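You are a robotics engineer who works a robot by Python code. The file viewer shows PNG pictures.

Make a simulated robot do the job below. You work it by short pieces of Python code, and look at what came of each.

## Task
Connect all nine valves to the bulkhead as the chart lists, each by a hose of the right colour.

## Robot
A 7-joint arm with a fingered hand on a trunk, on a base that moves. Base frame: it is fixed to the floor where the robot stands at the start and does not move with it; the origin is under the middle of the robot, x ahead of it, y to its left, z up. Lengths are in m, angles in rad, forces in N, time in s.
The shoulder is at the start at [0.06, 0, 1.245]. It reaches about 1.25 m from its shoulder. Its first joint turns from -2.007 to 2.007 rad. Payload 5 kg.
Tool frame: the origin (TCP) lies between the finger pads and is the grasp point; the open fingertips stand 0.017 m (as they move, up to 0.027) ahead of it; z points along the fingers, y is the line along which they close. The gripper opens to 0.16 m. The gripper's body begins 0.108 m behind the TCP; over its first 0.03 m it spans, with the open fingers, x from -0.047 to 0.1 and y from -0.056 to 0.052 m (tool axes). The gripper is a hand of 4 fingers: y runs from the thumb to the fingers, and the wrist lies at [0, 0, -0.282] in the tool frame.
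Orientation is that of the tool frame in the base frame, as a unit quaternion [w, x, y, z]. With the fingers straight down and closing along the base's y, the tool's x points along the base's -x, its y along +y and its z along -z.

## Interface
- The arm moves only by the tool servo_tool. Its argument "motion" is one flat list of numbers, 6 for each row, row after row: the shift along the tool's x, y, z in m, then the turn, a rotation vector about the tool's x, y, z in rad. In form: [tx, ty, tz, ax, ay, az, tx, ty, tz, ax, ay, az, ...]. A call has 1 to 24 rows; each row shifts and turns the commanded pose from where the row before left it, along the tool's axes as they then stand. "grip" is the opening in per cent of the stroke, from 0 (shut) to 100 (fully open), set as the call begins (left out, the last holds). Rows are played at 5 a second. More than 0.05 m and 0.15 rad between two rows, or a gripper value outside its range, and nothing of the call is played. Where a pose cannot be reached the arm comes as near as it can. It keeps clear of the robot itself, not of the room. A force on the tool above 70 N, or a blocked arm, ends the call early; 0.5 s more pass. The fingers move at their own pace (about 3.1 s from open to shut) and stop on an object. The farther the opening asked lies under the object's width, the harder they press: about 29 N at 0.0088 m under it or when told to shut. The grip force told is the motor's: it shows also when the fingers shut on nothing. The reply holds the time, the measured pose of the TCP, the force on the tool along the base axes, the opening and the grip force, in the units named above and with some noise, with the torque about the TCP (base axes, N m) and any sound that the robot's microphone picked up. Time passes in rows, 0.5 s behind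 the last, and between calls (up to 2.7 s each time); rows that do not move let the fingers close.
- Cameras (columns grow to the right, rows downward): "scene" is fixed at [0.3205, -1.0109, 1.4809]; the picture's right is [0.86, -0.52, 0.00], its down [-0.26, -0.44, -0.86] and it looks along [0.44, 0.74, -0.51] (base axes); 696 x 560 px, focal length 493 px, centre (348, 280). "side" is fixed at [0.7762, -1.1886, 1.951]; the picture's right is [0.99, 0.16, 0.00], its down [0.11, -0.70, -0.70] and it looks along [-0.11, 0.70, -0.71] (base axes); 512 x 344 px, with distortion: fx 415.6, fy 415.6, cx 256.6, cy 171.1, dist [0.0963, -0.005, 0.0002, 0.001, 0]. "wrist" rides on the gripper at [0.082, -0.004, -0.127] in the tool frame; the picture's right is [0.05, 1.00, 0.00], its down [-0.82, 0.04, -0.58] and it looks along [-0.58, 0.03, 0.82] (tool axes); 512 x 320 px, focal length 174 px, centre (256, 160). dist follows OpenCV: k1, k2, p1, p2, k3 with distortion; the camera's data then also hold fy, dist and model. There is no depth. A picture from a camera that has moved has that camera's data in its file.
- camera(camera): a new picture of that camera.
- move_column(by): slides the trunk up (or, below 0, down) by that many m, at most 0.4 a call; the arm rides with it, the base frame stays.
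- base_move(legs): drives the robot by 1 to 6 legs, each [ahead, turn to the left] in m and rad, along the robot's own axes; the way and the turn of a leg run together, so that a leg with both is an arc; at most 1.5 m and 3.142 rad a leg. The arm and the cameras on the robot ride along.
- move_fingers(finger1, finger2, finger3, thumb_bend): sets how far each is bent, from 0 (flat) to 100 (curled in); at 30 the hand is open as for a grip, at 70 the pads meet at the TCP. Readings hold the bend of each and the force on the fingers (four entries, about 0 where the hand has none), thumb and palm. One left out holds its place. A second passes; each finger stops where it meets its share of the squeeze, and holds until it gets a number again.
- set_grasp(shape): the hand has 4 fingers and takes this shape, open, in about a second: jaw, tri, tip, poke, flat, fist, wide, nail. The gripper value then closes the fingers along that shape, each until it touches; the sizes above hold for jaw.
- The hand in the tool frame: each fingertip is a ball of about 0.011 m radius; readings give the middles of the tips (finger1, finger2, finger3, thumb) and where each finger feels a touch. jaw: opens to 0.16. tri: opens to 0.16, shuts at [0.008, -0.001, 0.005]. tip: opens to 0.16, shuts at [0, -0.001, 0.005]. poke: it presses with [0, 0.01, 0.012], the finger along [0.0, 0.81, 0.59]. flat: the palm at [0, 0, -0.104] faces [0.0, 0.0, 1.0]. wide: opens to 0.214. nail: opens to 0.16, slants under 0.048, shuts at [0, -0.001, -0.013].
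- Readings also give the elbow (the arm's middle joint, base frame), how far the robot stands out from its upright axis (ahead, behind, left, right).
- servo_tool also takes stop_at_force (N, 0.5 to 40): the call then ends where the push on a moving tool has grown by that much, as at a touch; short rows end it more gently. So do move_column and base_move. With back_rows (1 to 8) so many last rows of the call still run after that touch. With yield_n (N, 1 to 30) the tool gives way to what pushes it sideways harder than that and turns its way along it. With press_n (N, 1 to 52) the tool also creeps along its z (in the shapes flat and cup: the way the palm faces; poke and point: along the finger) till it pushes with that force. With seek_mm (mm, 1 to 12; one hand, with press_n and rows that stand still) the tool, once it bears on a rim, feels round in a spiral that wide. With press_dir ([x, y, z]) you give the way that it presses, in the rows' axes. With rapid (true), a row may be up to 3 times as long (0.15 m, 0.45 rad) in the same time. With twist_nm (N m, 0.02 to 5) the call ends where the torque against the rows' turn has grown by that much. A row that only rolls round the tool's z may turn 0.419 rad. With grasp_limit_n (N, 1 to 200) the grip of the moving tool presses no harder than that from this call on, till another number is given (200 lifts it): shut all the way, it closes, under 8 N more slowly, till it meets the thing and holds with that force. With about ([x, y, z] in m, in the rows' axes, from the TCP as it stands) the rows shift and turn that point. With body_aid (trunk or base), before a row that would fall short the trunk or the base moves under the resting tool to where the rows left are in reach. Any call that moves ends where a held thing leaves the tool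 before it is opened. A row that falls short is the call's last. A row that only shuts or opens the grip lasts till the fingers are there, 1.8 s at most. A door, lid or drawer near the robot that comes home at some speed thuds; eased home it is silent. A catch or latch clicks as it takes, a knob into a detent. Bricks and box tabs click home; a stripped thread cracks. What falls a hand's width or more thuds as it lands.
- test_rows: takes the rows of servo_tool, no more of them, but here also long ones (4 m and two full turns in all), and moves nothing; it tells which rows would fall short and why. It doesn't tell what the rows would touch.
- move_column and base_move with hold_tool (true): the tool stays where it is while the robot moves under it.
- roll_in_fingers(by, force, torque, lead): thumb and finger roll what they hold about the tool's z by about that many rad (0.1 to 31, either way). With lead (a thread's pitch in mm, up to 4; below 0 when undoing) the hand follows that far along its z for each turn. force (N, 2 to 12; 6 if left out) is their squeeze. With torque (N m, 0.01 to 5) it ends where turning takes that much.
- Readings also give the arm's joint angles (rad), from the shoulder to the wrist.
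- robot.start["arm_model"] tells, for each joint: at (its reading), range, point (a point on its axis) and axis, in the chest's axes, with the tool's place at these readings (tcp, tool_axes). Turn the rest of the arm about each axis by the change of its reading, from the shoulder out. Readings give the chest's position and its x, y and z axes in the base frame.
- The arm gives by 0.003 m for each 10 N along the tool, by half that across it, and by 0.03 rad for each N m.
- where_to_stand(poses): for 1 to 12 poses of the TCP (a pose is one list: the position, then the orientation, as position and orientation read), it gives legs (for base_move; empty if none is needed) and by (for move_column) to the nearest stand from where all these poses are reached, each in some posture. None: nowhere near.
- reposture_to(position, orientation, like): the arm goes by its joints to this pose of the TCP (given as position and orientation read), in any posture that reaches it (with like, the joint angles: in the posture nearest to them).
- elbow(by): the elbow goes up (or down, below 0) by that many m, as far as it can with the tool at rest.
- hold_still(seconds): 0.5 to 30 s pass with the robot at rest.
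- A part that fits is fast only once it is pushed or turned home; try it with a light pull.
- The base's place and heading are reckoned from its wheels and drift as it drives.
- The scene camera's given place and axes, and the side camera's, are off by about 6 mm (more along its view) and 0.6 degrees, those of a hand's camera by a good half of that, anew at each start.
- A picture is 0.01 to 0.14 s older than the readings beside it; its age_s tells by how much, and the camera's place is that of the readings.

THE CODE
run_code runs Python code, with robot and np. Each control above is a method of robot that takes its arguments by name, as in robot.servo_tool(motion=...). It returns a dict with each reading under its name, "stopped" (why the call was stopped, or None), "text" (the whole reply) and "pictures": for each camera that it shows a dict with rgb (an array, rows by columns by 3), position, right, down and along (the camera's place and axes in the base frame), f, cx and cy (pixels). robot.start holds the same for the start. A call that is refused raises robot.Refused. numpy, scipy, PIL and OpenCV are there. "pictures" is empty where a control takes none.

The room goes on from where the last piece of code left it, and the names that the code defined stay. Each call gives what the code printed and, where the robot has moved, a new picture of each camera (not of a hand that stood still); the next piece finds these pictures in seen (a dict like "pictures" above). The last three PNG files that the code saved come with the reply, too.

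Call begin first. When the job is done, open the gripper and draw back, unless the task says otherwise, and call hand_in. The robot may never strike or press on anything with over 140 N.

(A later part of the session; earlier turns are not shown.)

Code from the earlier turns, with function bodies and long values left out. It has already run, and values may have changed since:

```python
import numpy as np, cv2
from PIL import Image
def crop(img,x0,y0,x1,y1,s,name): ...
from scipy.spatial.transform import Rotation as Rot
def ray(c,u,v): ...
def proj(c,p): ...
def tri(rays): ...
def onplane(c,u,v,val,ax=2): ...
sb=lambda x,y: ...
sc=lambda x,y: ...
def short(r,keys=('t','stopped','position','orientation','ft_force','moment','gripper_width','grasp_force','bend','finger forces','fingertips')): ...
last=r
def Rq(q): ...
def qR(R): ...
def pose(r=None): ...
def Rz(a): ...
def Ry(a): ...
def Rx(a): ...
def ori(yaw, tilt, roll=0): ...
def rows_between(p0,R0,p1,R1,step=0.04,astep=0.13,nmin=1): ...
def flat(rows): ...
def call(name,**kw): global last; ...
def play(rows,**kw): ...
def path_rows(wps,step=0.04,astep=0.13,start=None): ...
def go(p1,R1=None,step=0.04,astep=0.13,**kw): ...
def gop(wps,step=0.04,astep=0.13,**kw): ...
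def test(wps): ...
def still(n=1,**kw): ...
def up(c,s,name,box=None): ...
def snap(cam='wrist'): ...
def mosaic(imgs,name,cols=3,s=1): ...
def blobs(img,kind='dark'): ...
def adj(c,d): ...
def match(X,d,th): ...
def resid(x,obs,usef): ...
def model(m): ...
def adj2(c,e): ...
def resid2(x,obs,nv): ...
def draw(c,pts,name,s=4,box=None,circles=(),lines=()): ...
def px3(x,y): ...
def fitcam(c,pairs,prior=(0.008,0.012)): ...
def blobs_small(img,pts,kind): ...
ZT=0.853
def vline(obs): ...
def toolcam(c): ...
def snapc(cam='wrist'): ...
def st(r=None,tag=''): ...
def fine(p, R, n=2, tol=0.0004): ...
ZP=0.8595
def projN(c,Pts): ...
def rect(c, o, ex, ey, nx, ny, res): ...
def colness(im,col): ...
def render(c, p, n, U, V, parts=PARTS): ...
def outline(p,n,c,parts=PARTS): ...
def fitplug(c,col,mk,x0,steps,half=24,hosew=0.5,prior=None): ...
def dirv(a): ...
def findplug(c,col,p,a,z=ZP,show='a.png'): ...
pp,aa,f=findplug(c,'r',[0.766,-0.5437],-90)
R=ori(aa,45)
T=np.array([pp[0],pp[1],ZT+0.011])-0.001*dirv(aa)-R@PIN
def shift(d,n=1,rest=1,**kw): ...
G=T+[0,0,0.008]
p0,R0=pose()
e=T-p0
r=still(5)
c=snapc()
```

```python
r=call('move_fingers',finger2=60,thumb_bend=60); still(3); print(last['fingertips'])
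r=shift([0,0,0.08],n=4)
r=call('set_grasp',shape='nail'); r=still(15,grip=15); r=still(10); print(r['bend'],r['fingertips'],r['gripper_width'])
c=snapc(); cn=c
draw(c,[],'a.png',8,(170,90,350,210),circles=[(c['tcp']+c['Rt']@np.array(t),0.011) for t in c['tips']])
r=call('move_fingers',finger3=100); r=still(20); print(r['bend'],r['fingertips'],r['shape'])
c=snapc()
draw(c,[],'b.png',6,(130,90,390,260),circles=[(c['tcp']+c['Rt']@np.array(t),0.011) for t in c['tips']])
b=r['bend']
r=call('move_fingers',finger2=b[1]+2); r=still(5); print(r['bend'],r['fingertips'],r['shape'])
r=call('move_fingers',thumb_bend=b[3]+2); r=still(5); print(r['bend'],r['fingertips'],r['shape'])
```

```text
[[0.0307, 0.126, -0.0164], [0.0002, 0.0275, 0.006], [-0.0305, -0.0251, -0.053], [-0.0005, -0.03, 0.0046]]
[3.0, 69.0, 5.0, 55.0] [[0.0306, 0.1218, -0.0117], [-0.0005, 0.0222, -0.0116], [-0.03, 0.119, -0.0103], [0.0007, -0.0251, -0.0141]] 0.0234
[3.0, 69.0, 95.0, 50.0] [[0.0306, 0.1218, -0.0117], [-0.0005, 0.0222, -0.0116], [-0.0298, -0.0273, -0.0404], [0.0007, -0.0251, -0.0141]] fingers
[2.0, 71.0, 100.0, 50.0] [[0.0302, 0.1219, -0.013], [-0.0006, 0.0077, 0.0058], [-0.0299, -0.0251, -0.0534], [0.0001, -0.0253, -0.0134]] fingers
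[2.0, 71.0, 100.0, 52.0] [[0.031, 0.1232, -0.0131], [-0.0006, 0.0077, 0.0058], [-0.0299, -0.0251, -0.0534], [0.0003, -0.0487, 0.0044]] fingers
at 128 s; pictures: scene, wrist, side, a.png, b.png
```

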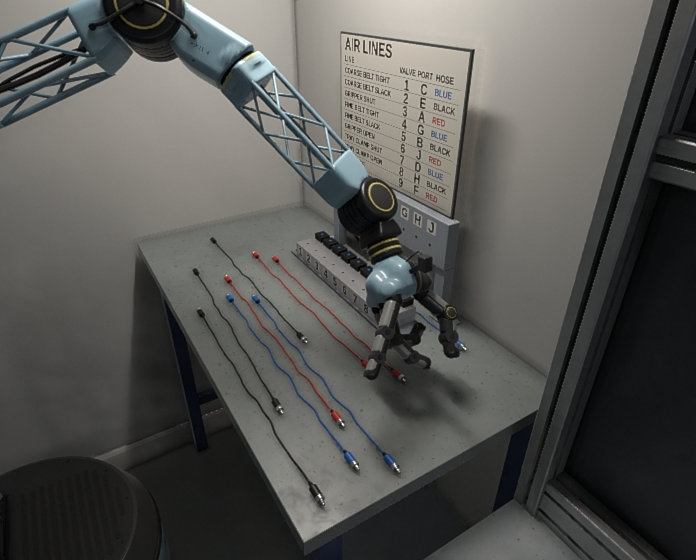

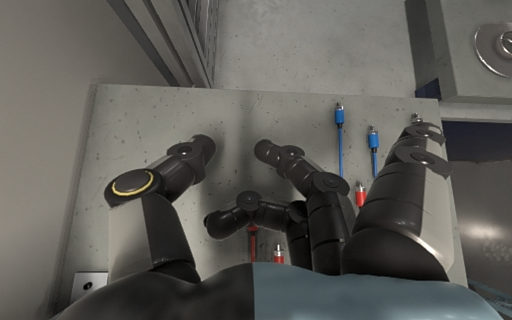

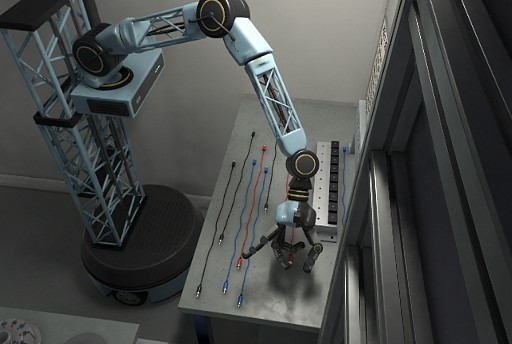

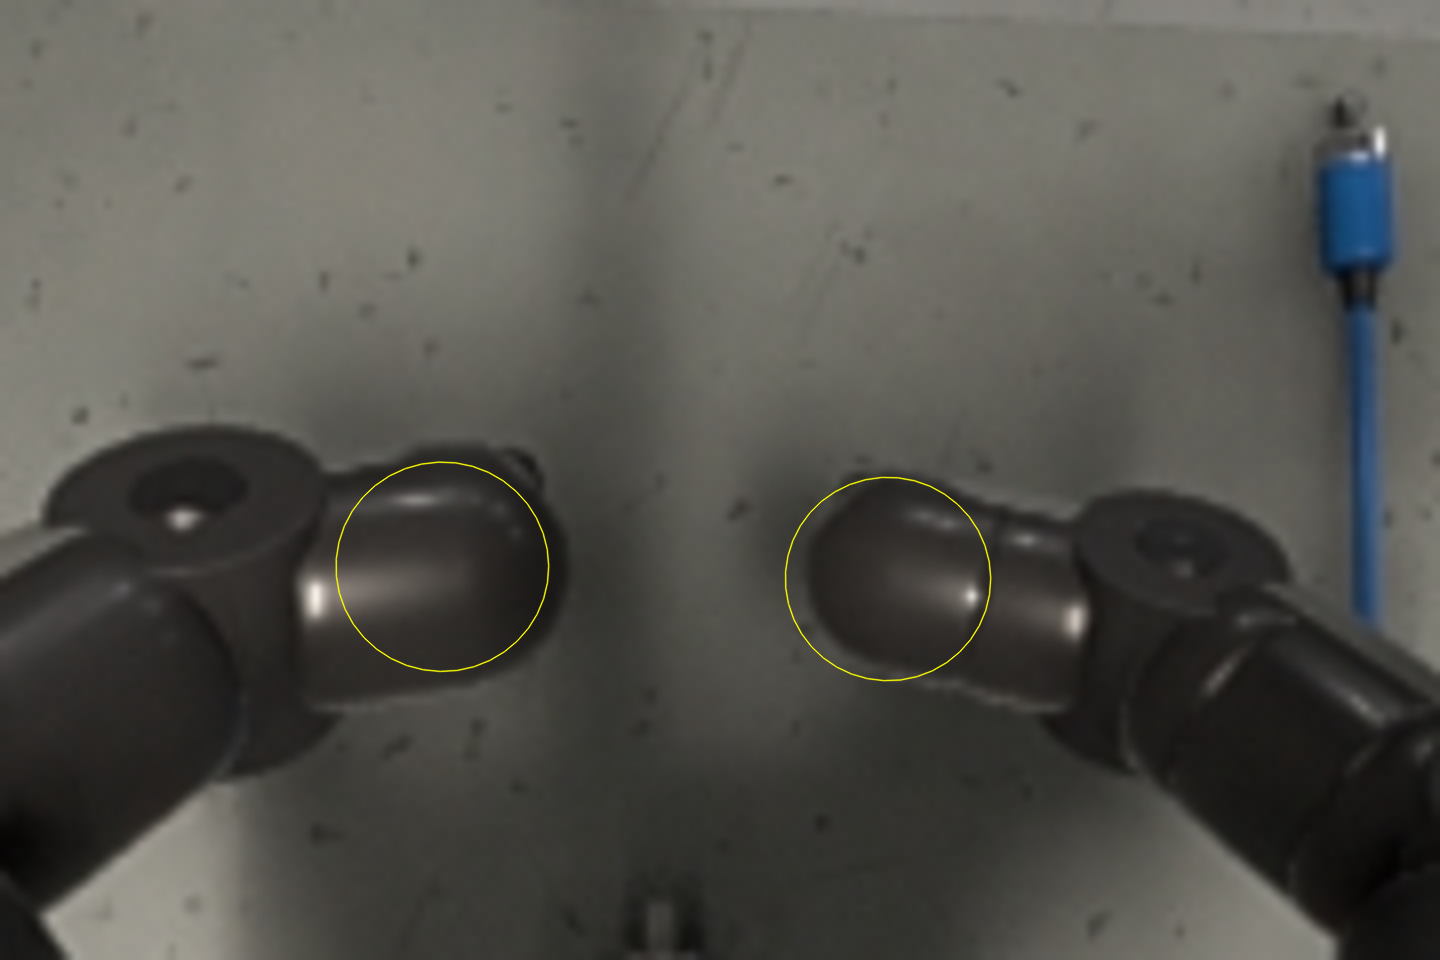

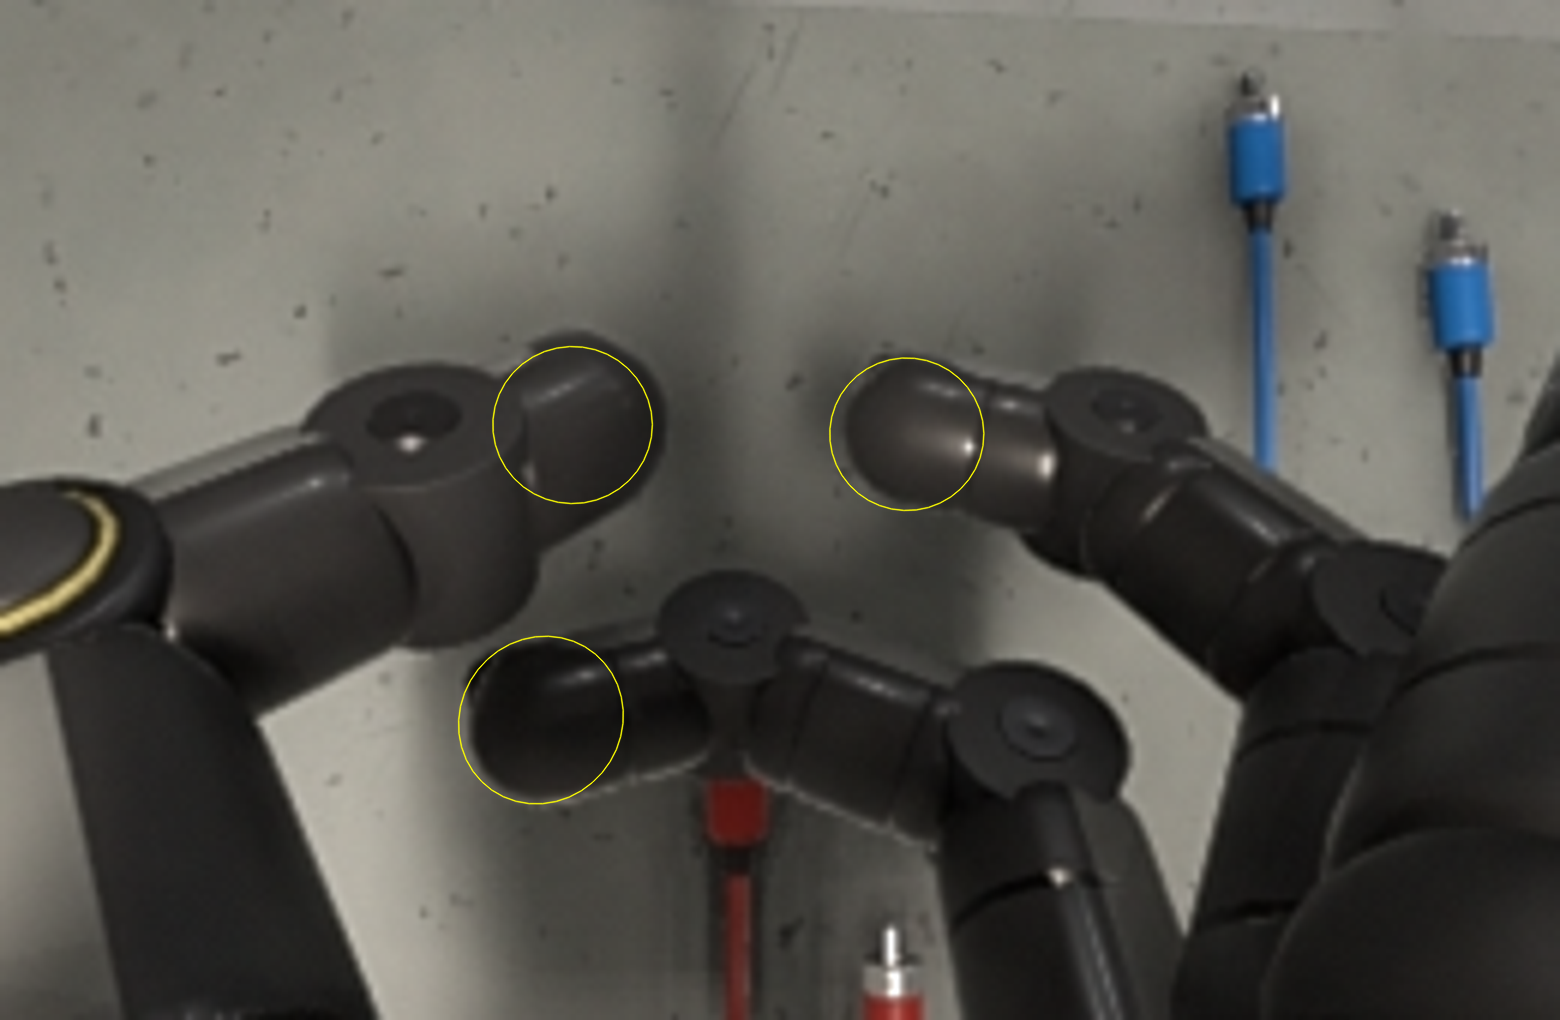

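```python
r=call('set_grasp',shape='nail'); r=still(15,grip=15)
cs=snapc('scene'); p=onplane(cs,400,377,ZP); print(p)
R=ori(-90,0,0)
r=go(np.array([p[0],p[1],0.90]),R); r=still(10); print(r['bend'],r['fingertips'])
c=snapc(); pp,aa,f=findplug(c,'r',p,-90); print(pp,aa,f)
```

```text
[ 0.7624 -0.4766  0.8595]
[2.0, 70.0, 2.0, 54.0] [[0.0294, 0.1257, -0.0151], [-0.0004, 0.0214, -0.012], [-0.0298, 0.1226, -0.0132], [0.0, -0.0248, -0.0144]]
[ 0.7648 -0.4669  0.8595] -88.6070819907282 -104.83486993279573
at 138 s; pictures: scene, wrist, side, a.png
```

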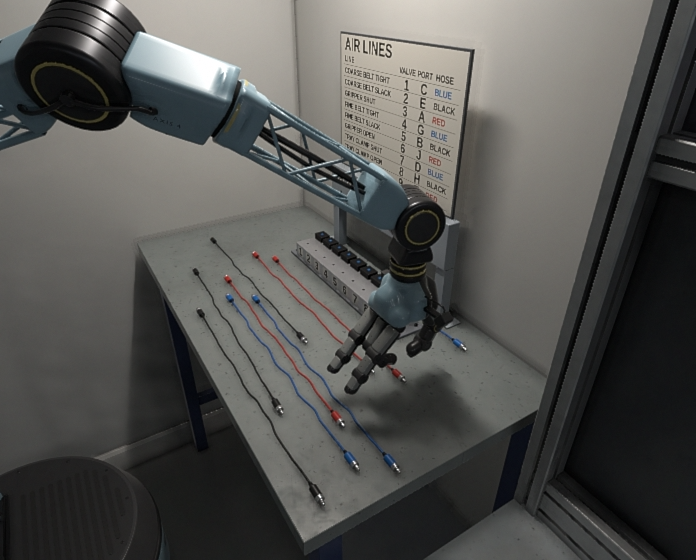

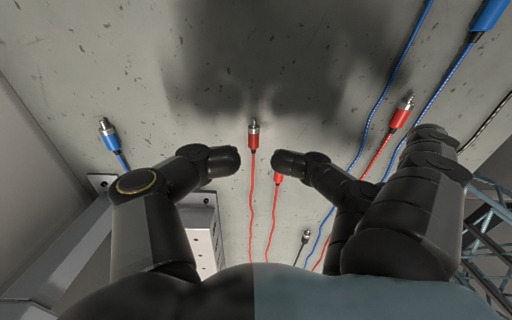

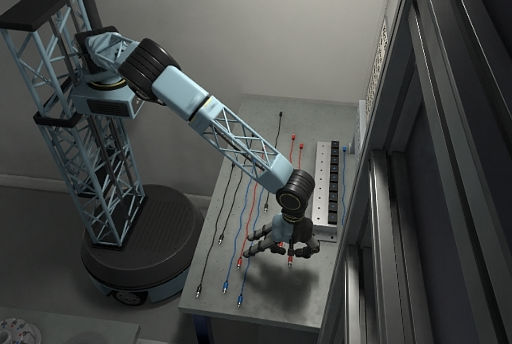

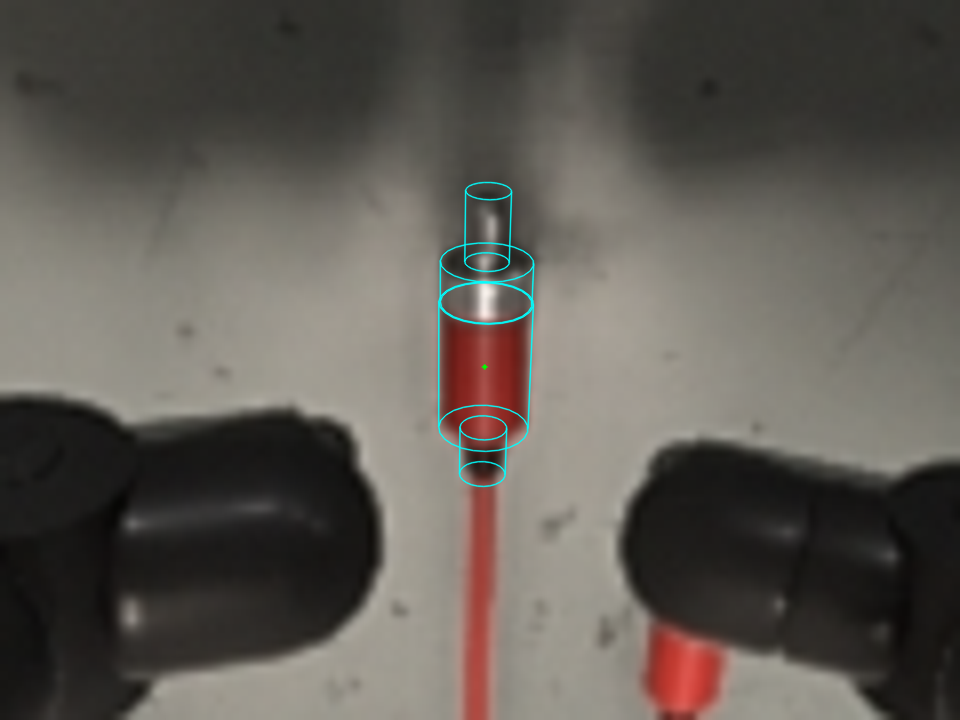

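```python
PINN=np.array([0,-0.0016,-0.013])
R=ori(aa,0,-2); T=np.array([pp[0],pp[1],ZT+0.0115])-R@PINN
r=go(T+[0,0,0.007],R); r=fine(T+[0,0,0.006],R,n=1); st()
r=still(10,press_n=3); print(r['text'])
r=still(6,grip=0,grasp_limit_n=5,press_n=3); print(r['text'])
c=snapc(); draw(c,[],'a.png',8,(170,90,350,210))
```

```text
p [0.763, -0.4671, 0.8571] F [-0.3, -0.1, 0.1] M [-0.01, -0.02, -0.03] bend [2.0, 70.0, 2.0, 54.0] ff [0.0, 0.0, 0.0, 0.0, 0.1, 0.0] elbow [0.3881, -0.3547, 1.3695] J [0.873, 1.241, 0.592, 1.122, 2.436, -1.002, -0.234] stop None
t: 142.2
position: [0.7635, -0.4666, 0.849]
orientation: [0.012, 0.715, -0.699, -0.011]
ft_force: [0.1, 0.0, 3.2]
mean force: [0.14, -0.11, 0.96]
moment: [0.02, -0.05, 0.01]
gripper_width: 0.0243
grasp_force: 0.1
shape: nail
bend: [2.0, 70.0, 2.0, 55.0]
finger forces: [0.1, 0.1, 0.1, 0.0, 2.9, 0.0]
fingertips: [[0.0294, 0.1257, -0.0151], [-0.0004, 0.0214, -0.012], [-0.0298, 0.1226, -0.0132], [0.0, -0.0238, -0.0143]]
touch: [-, -, -, [0.0002, -0.0243, -0.0015]]
joint angles: [0.873, 1.25, 0.59, 1.121, 2.433, -0.991, -0.232]
elbow: [0.3886, -0.3556, 1.3647]
joints allow a turn about the tool's z of: [3.316, -2.967]
trunk travel left (down, up): [-0.599, 0.391]
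robot x, y, heading: [-0.0006, -0.0038, -0.002]
stands out: [0.855, 0.31, 0.35, 0.574]
chest position: [-0.0004, -0.0002, 1.2445]
chest axes: [[1.0, 0.0, 0.0], [0.0, 1.0, 0.0001], [0.0, -0.0001, 1.0]]
t: 144.5
position: [0.7613, -0.4688, 0.8505]
orientation: [0.019, 0.715, -0.699, -0.019]
ft_force: [-3.1, 0.2, 6.1]
mean force: [-0.84, 0.18, 4.28]
moment: [0.0, 0.66, -0.03]
gripper_width: 0.0065
grasp_force: 5.2
shape: nail
bend: [12.0, 74.0, 13.0, 58.0]
finger forces: [0.0, 3.8, 2.7, 0.0, 3.8, 0.0]
fingertips: [[0.0299, 0.113, -0.0058], [0.0003, 0.0122, -0.0123], [-0.0298, 0.1101, -0.003], [0.0, -0.0179, -0.0139]]
touch: [-, [0.0005, 0.0035, -0.0102], [-0.0296, 0.1087, 0.0059], [0.0005, -0.0083, -0.0099]]
joint angles: [0.862, 1.255, 0.586, 1.103, 2.433, -1.019, -0.234]
elbow: [0.3953, -0.3518, 1.3656]
joints allow a turn about the tool's z of: [3.316, -2.967]
trunk travel left (down, up): [-0.599, 0.391]
robot x, y, heading: [-0.0006, -0.0038, -0.002]
stands out: [0.851, 0.31, 0.35, 0.575]
chest position: [-0.0007, -0.0001, 1.2445]
chest axes: [[1.0, -0.0001, 0.0003], [0.0001, 1.0, 0.0], [-0.0003, 0.0, 1.0]]
at 145 s; pictures: scene, wrist, side, a.png
```

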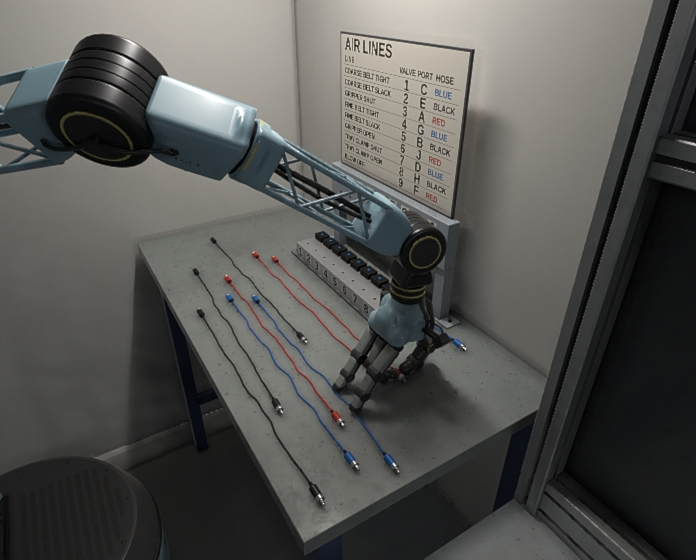

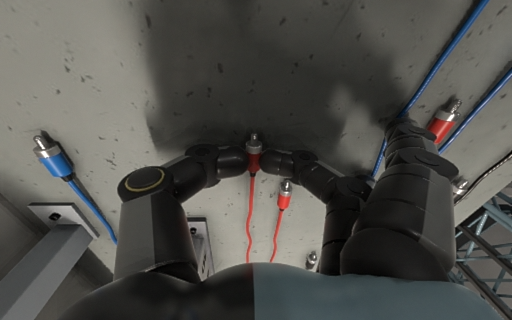

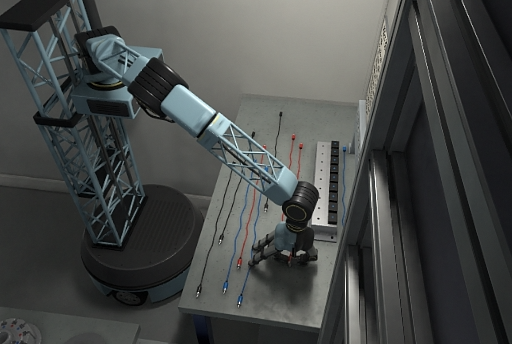

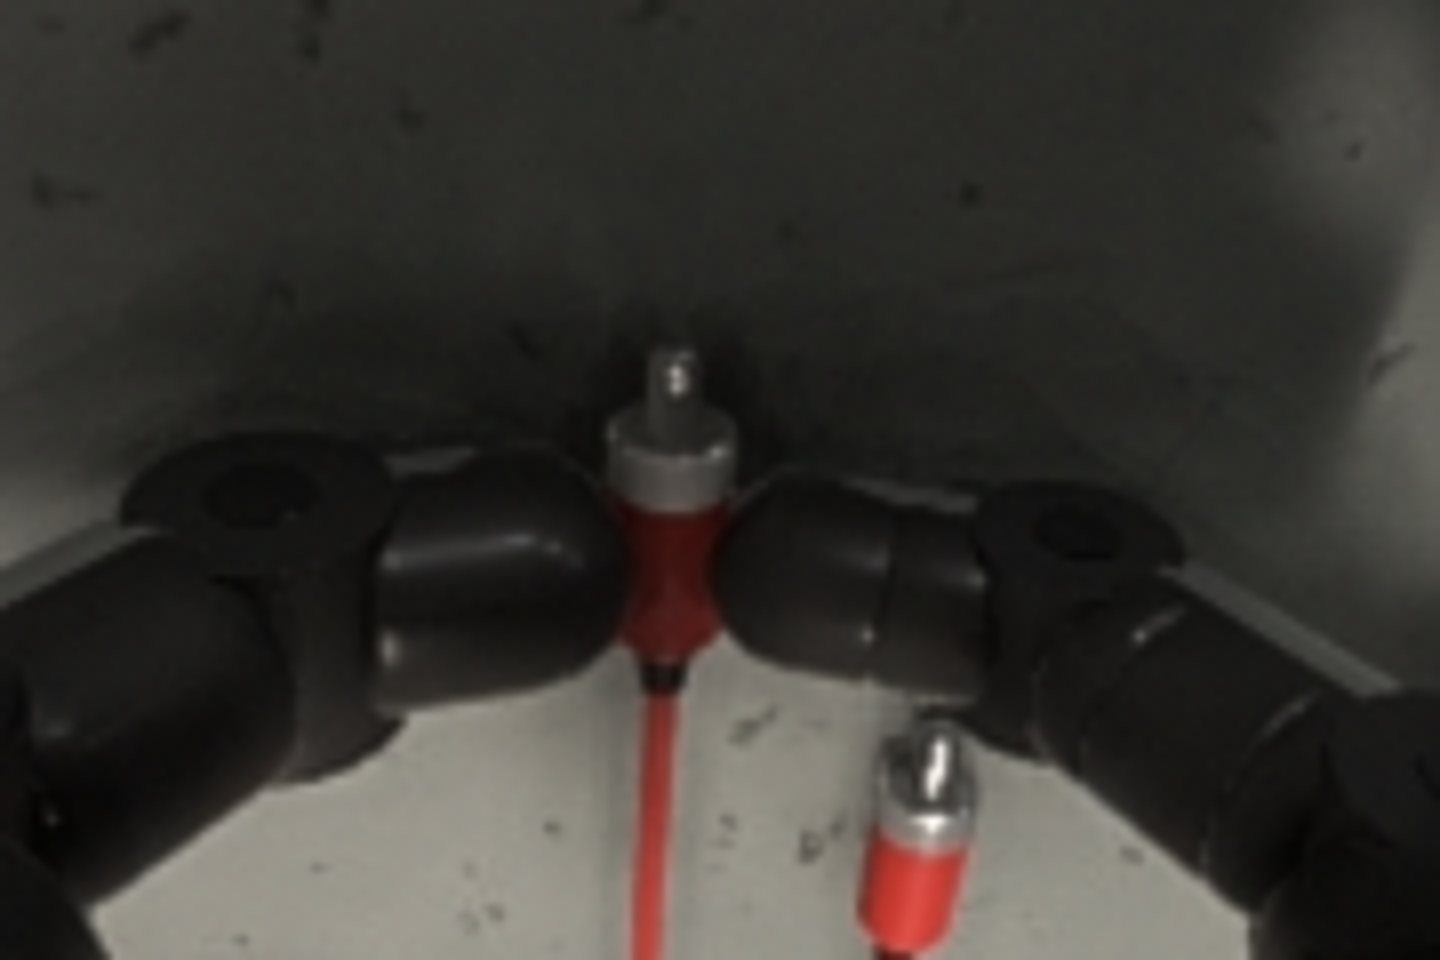

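```python
r=shift([0,0,0.04],n=5,rest=2); print(r['text'])
r=shift([0,0,0.10],n=8,rest=3); print(r['text'])
c=snapc(); draw(c,[],'a.png',8,(170,90,350,210))
cs=snapc('scene'); up(cs,4,'b.png',(240,180,500,420))
```

```text
t: 146.5
position: [0.7634, -0.4675, 0.8881]
orientation: [0.015, 0.714, -0.7, -0.011]
ft_force: [-1.0, 0.0, 0.1]
mean force: [0.16, -0.32, 0.29]
moment: [0.01, 0.04, 0.01]
gripper_width: 0.0064
grasp_force: 5.1
shape: nail
bend: [22.0, 74.0, 16.0, 58.0]
finger forces: [0.1, 3.8, 0.0, 0.0, 3.7, 0.0]
fingertips: [[0.0304, 0.1005, 0.002], [0.0003, 0.0122, -0.0123], [-0.0297, 0.1052, 0.0], [0.0, -0.0179, -0.0139]]
touch: [-, [0.0001, 0.0039, -0.0094], -, [0.0005, -0.0076, -0.0091]]
joint angles: [0.881, 1.199, 0.609, 1.141, 2.44, -1.03, -0.227]
elbow: [0.3834, -0.3542, 1.3914]
joints allow a turn about the tool's z of: [3.316, -2.967]
trunk travel left (down, up): [-0.599, 0.391]
robot x, y, heading: [-0.0006, -0.0038, -0.002]
stands out: [0.851, 0.31, 0.35, 0.574]
chest position: [-0.0002, -0.0003, 1.2444]
chest axes: [[1.0, 0.0, -0.0002], [0.0, 1.0, 0.0002], [0.0002, -0.0002, 1.0]]
t: 148.8
position: [0.7617, -0.4696, 0.9877]
orientation: [0.015, 0.714, -0.7, -0.011]
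ft_force: [-0.2, -0.1, -0.3]
mean force: [-0.25, -0.09, 0.2]
moment: [0.0, 0.04, -0.01]
gripper_width: 0.0064
grasp_force: 4.4
shape: nail
bend: [22.0, 74.0, 16.0, 58.0]
finger forces: [0.0, 3.8, 0.0, 0.0, 3.7, 0.0]
fingertips: [[0.0304, 0.1005, 0.002], [0.0003, 0.0122, -0.0123], [-0.0297, 0.1052, 0.0], [0.0, -0.0179, -0.0139]]
touch: [-, [-0.0003, 0.0039, -0.0094], -, [-0.0003, -0.0077, -0.0099]]
joint angles: [0.913, 1.086, 0.665, 1.157, 2.471, -1.138, -0.243]
elbow: [0.3642, -0.345, 1.4498]
joints allow a turn about the tool's z of: [3.316, -2.967]
trunk travel left (down, up): [-0.599, 0.391]
robot x, y, heading: [-0.0006, -0.0038, -0.002]
stands out: [0.849, 0.31, 0.35, 0.575]
chest position: [-0.0003, -0.0003, 1.2444]
chest axes: [[1.0, 0.0, -0.0001], [0.0, 1.0, 0.0002], [0.0001, -0.0002, 1.0]]
at 149 s; pictures: scene, wrist, side, a.png, b.png
```

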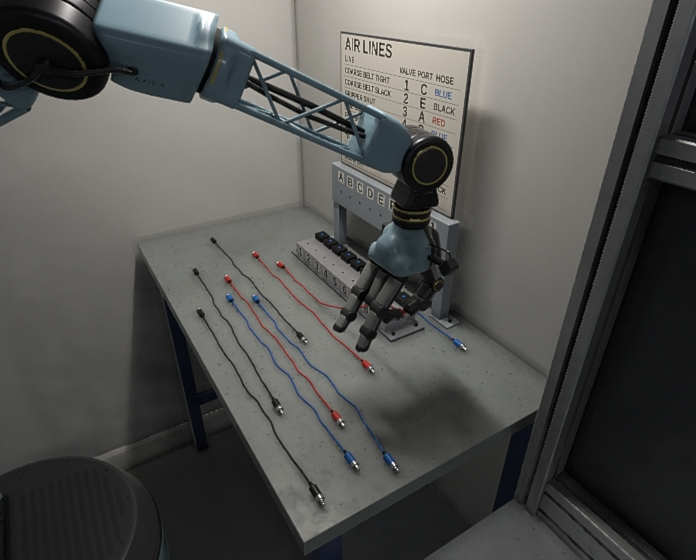

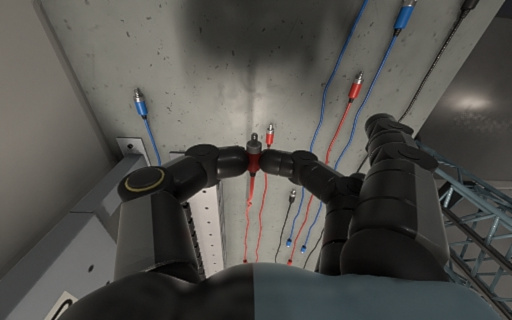

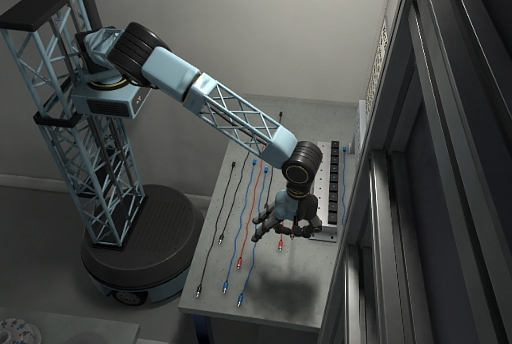

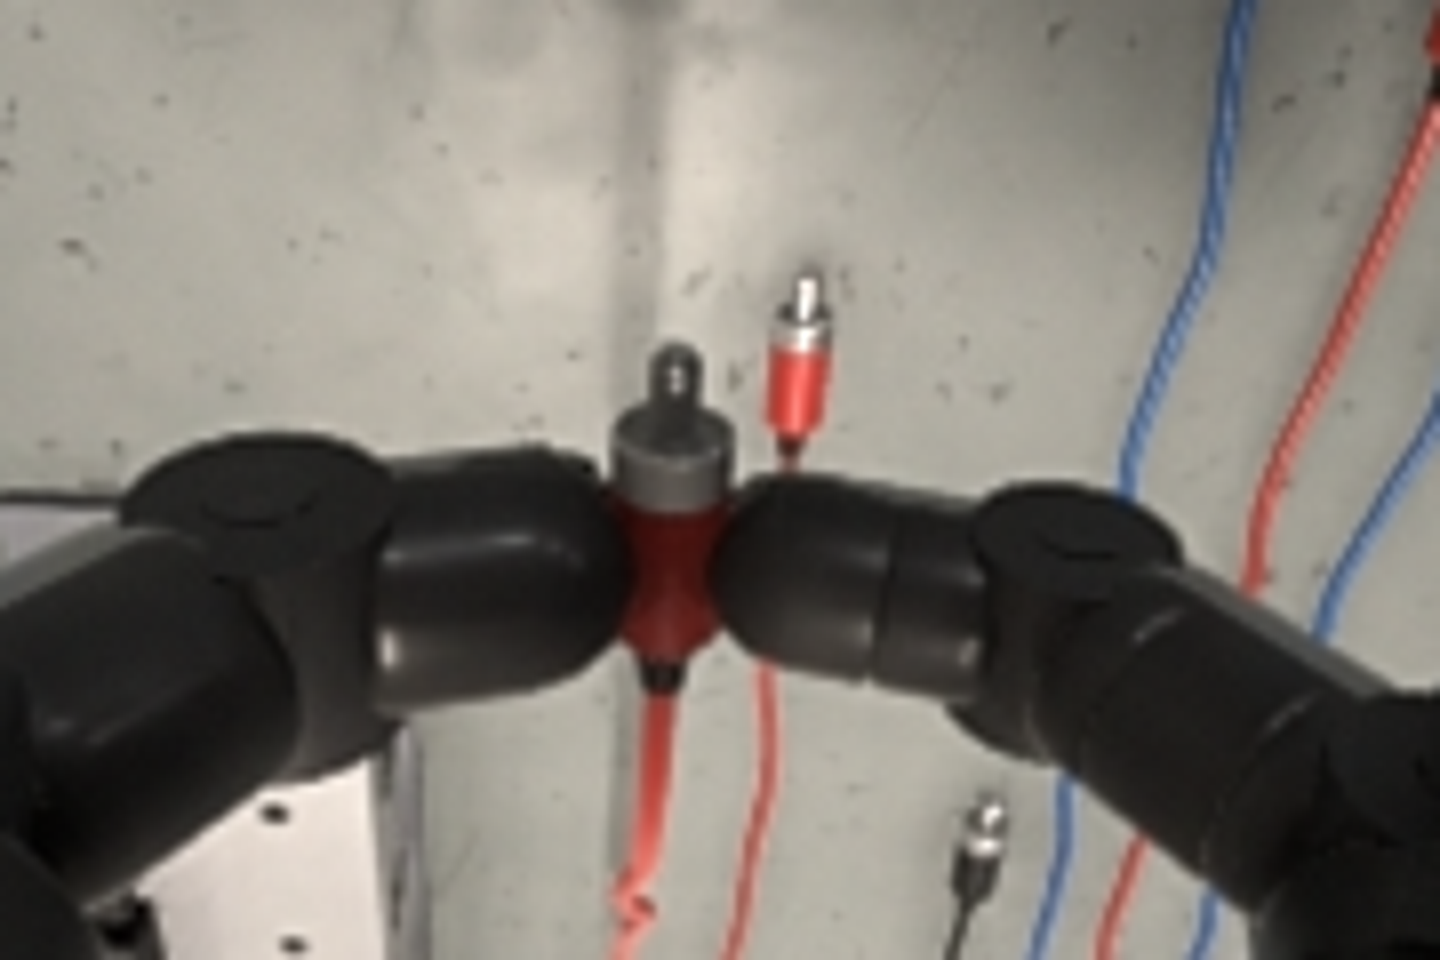

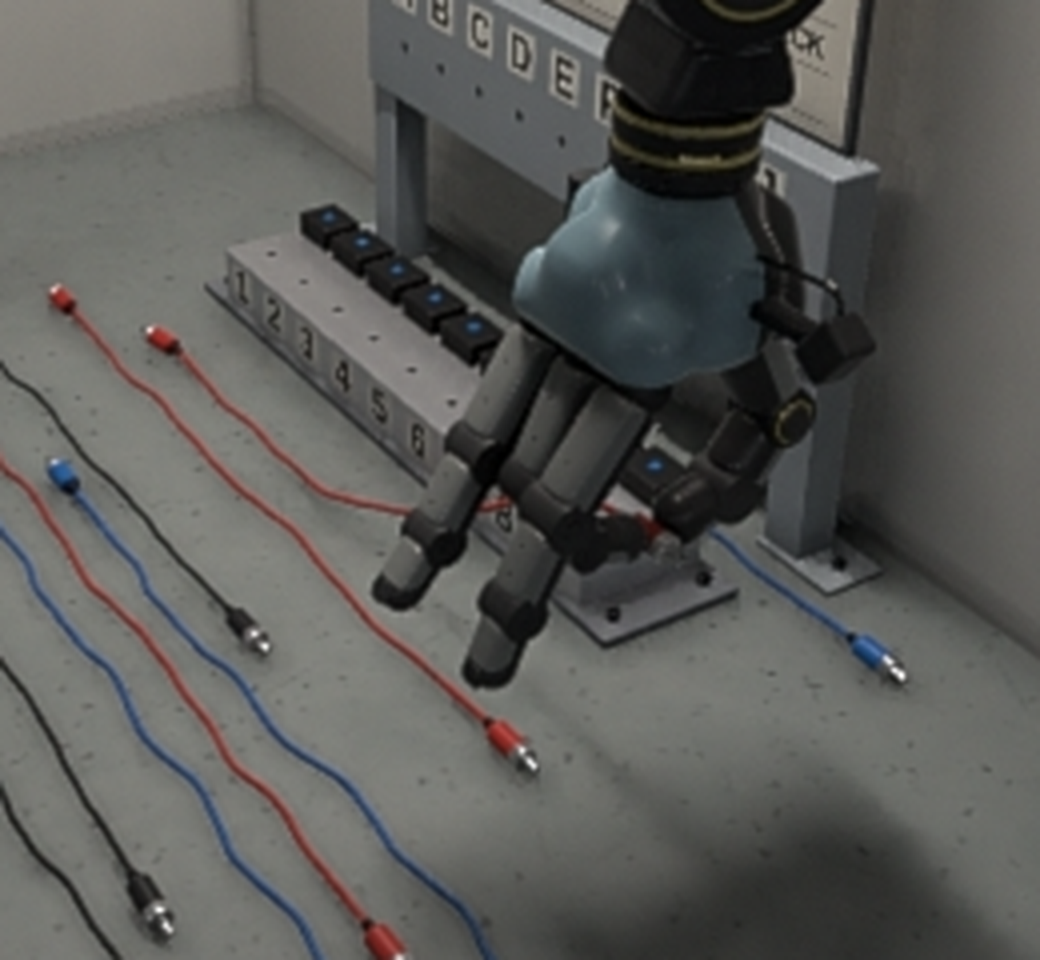

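```python
ZT=0.851; ZP=0.858
r=still(5,grasp_limit_n=9); st(); print(r['fingertips'])
R=ori(-90,0,-8)
r=go((0.75,-0.66,0.90),R,step=0.02); r=still(2); st(); print(r['fingertips'])
c=snapc(); up(c,3,'a.png')
im,Pts=rect(c,[0.72,-0.62,ZT],[1,0,0],[0,-1,0],1200,600,0.0004); Image.fromarray(im).save('b.png')
```

```text
 p [0.7617, -0.4695, 0.9876] F [0.15, 0.06, -0.2] M [0.05, -0.01, 0.01] bend [26.0, 74.0, 17.0, 58.0] ff [0.1, 7.1, 0.0, 0.0, 7.0, 0.1] elbow [0.3642, -0.345, 1.4498] J [0.913, 1.086, 0.665, 1.157, 2.471, -1.138, -0.243] stop None
[[0.0302, 0.0947, 0.004], [0.0, 0.0107, -0.0124], [-0.03, 0.1048, 0.0014], [0.0, -0.0179, -0.0139]]
 p [0.753, -0.6292, 0.9118] F [-0.25, 0.26, -0.24] M [0.01, -0.01, 0.03] bend [26.0, 74.0, 17.0, 58.0] ff [0.1, 7.1, 0.0, 0.0, 6.8, 0.0] elbow [0.4407, -0.3261, 1.2139] J [0.756, 1.564, 0.564, 0.157, 2.499, -1.543, -0.672] stop None
[[0.0302, 0.0947, 0.004], [0.0, 0.0107, -0.0124], [-0.03, 0.1048, 0.0014], [0.0, -0.0179, -0.0139]]
at 153 s; pictures: scene, wrist, side, a.png, b.png
```

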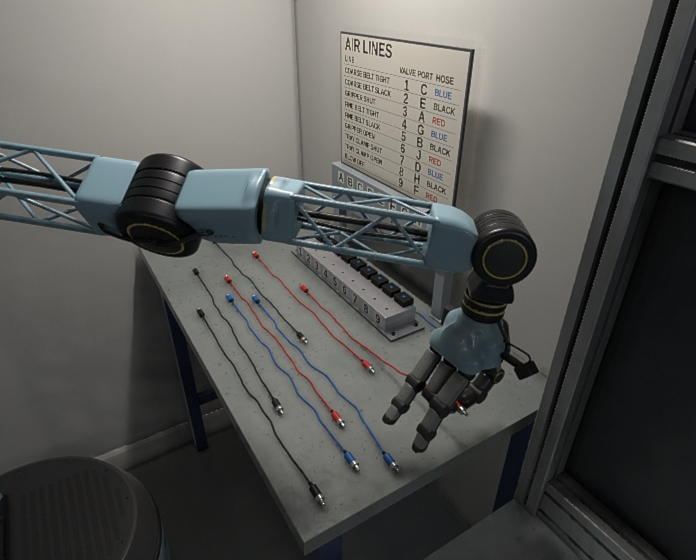

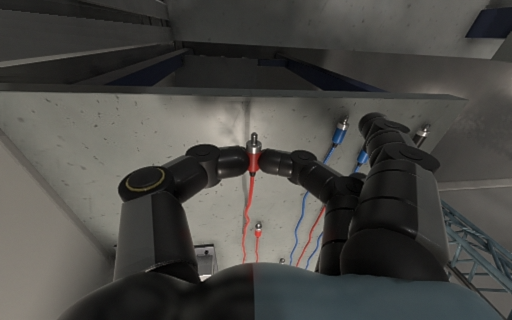

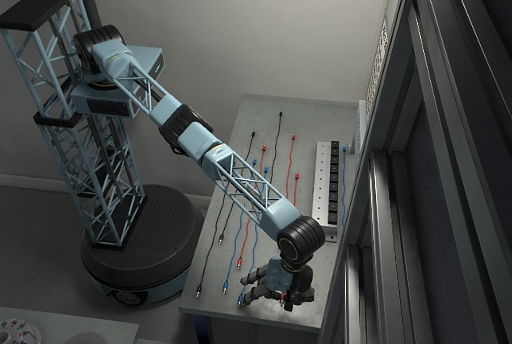

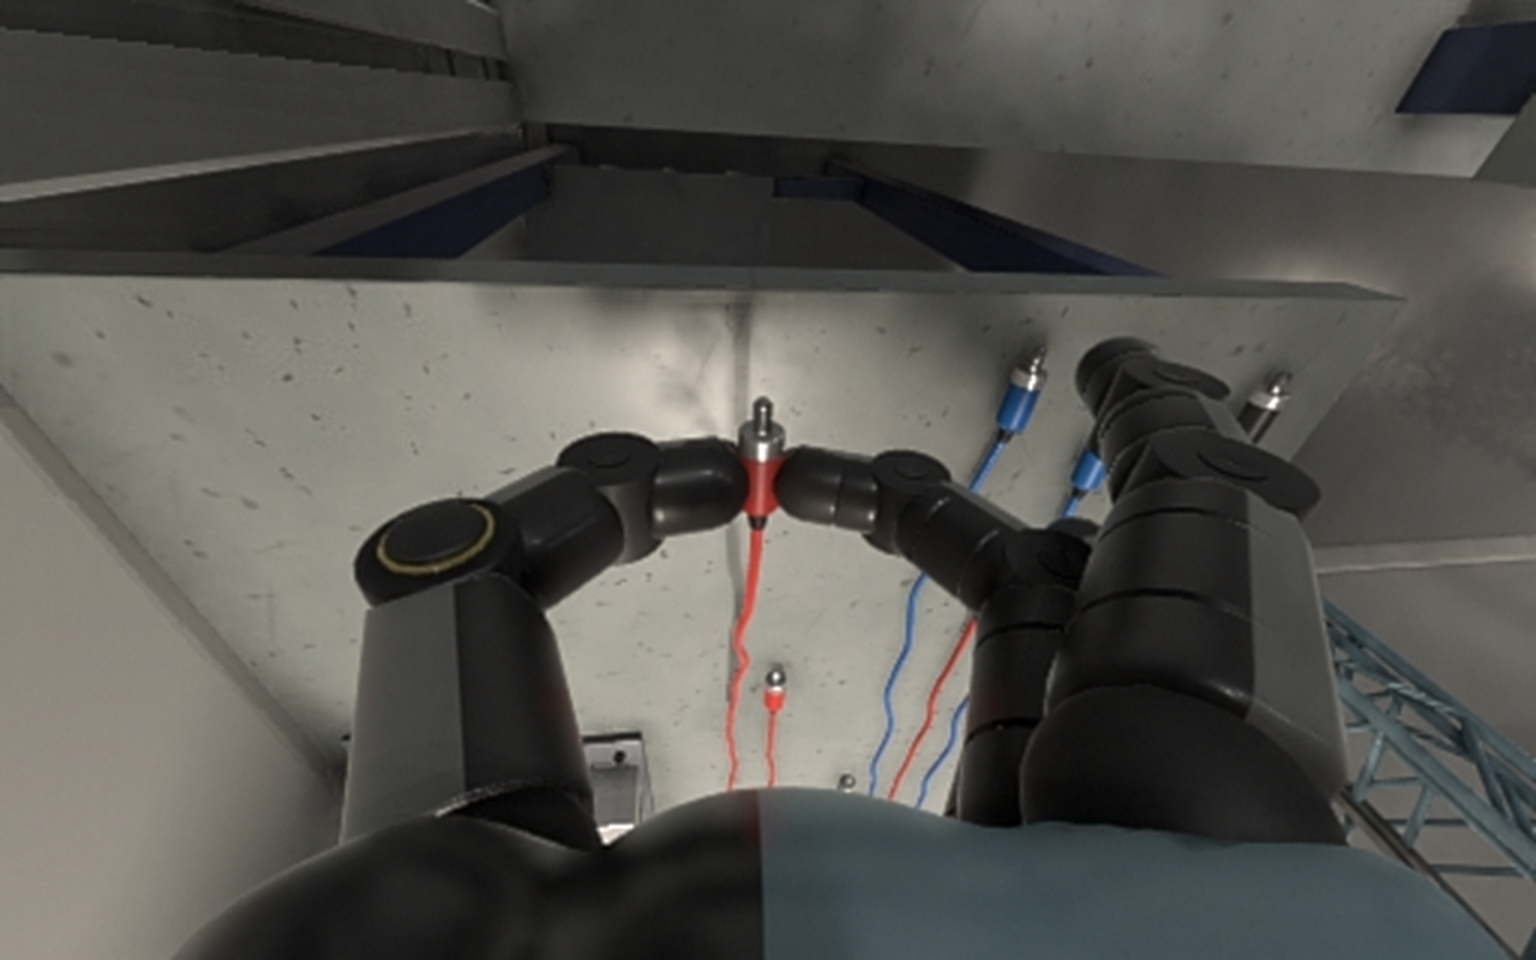

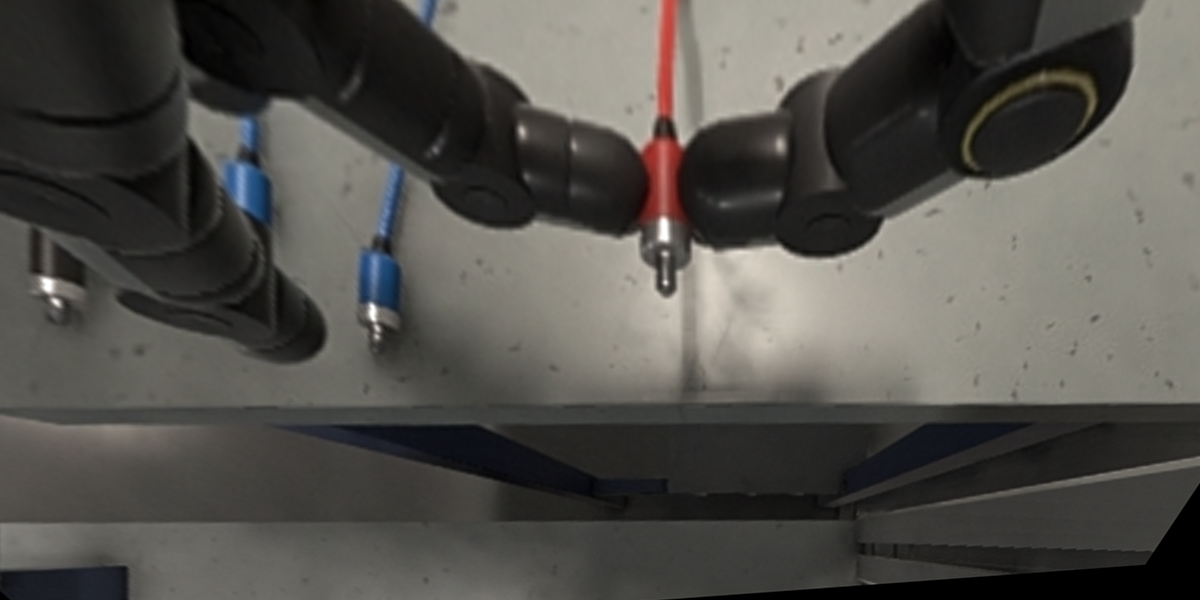

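```python
print(last['text'])
YE=-0.662
PLN=np.array([0,-0.003,-0.008])   # plug centre in the tool frame, nail pinch
R=ori(-90,14,-6)
A=np.array([0.735,YE-0.018,ZP+0.03])-R@PLN; B=np.array([0.735,YE-0.018,ZP+0.003])-R@PLN
print(test([((0.72,-0.60,0.91),R),(A,R),(B,R)]))
```

```text
t: 153.3
position: [0.753, -0.6292, 0.9118]
orientation: [0.042, 0.709, -0.703, -0.044]
ft_force: [0.3, -0.4, -0.1]
mean force: [-0.25, 0.26, -0.24]
moment: [0.01, -0.01, 0.03]
gripper_width: 0.0055
grasp_force: 9.1
shape: nail
bend: [26.0, 74.0, 17.0, 58.0]
finger forces: [0.1, 7.1, 0.0, 0.0, 6.8, 0.0]
fingertips: [[0.0302, 0.0947, 0.004], [0.0, 0.0107, -0.0124], [-0.03, 0.1048, 0.0014], [0.0, -0.0179, -0.0139]]
touch: [-, [0.0006, 0.0043, -0.0087], -, [0.0001, -0.0081, -0.0103]]
joint angles: [0.756, 1.564, 0.564, 0.157, 2.499, -1.543, -0.672]
elbow: [0.4407, -0.3261, 1.2139]
joints allow a turn about the tool's z of: [3.665, -2.269]
trunk travel left (down, up): [-0.599, 0.391]
robot x, y, heading: [-0.0006, -0.0038, -0.002]
stands out: [0.846, 0.31, 0.35, 0.737]
chest position: [0.0007, -0.0009, 1.2469]
chest axes: [[1.0, 0.0, -0.0001], [0.0, 1.0, 0.0002], [0.0001, -0.0002, 1.0]]
every row is in reach
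fingertips at the last pose, as now bent (base frame): [[0.636, -0.713, 0.868], [0.721, -0.68, 0.868], [0.625, -0.654, 0.858], [0.75, -0.679, 0.867]]
at 153 s; pictures: scene, wrist, side
```

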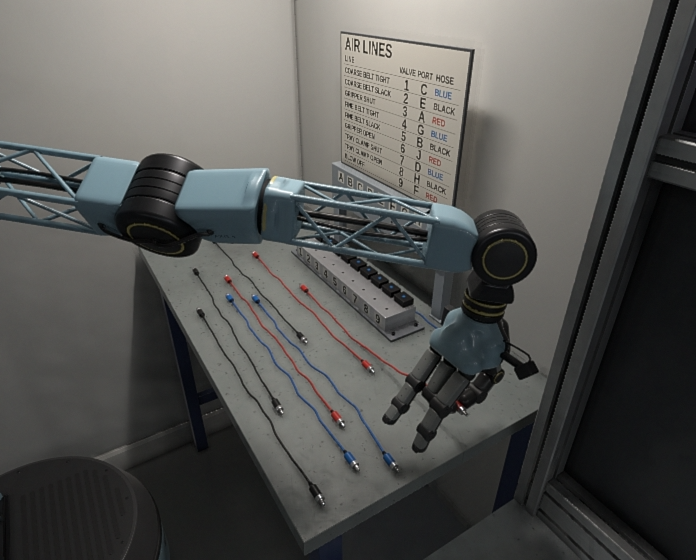

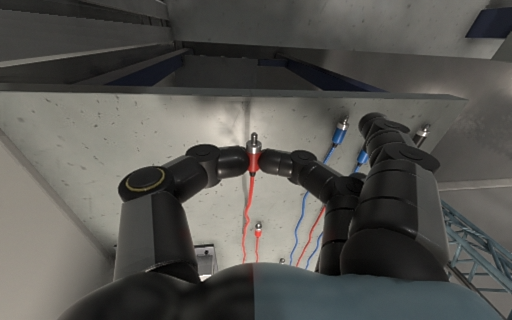

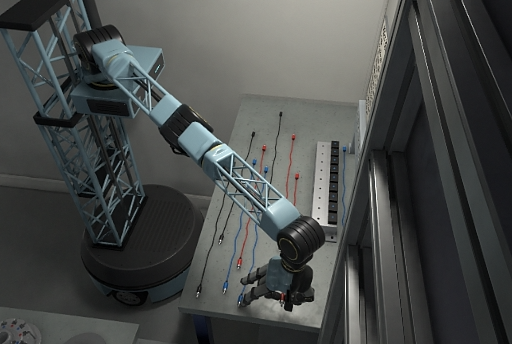

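```python
R=ori(-90,14,-13)
A=np.array([0.725,YE-0.018,ZP+0.03])-R@PLN; B=np.array([0.725,YE-0.018,ZP+0.003])-R@PLN
r=go((0.72,-0.62,0.91),R,step=0.02); r=fine((0.72,-0.62,0.91),R); st()
print(test([(A,R),(B,R)]))
r=go(A,R,step=0.015); r=fine(A,R); st()
r=go(B,R,step=0.006,stop_at_force=2); r=still(2); st(); print(r['fingertips'])
c=snapc(); up(c,3,'a.png')
cs=snapc('scene'); up(cs,6,'b.png',(370,370,540,520))
```

```text
p [0.721, -0.6209, 0.9119] F [-0.9, 0.0, 0.0] M [0.01, -0.01, 0.01] bend [27.0, 74.0, 17.0, 58.0] ff [0.1, 7.2, 0.0, 0.1, 7.0, 0.0] elbow [0.4032, -0.3476, 1.3491] J [0.829, 1.286, 0.464, 0.834, 2.306, -1.227, -0.337] stop None
every row is in reach
fingertips at the last pose, as now bent (base frame): [[0.628, -0.711, 0.878], [0.712, -0.678, 0.868], [0.616, -0.652, 0.87], [0.741, -0.677, 0.864]]
 p [0.7199, -0.6813, 0.8806] F [-0.3, 0.1, 0.2] M [-0.02, 0.02, 0.01] bend [27.0, 74.0, 17.0, 58.0] ff [0.0, 7.0, 0.1, 0.0, 7.0, 0.0] elbow [0.4207, -0.349, 1.2598] J [0.81, 1.477, 0.483, 0.468, 2.3, -1.323, -0.525] stop None
 p [0.7207, -0.6826, 0.8556] F [0.0, -0.11, -0.48] M [0.02, -0.01, 0.02] bend [27.0, 74.0, 17.0, 58.0] ff [0.0, 7.0, 0.0, 0.0, 6.9, 0.1] elbow [0.4199, -0.3468, 1.2376] J [0.805, 1.511, 0.482, 0.45, 2.286, -1.297, -0.515] stop None
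[[0.0297, 0.0938, 0.0051], [0.0, 0.0107, -0.0124], [-0.03, 0.1048, 0.0014], [0.0, -0.0179, -0.0139]]
at 162 s; pictures: scene, wrist, side, a.png, b.png
```

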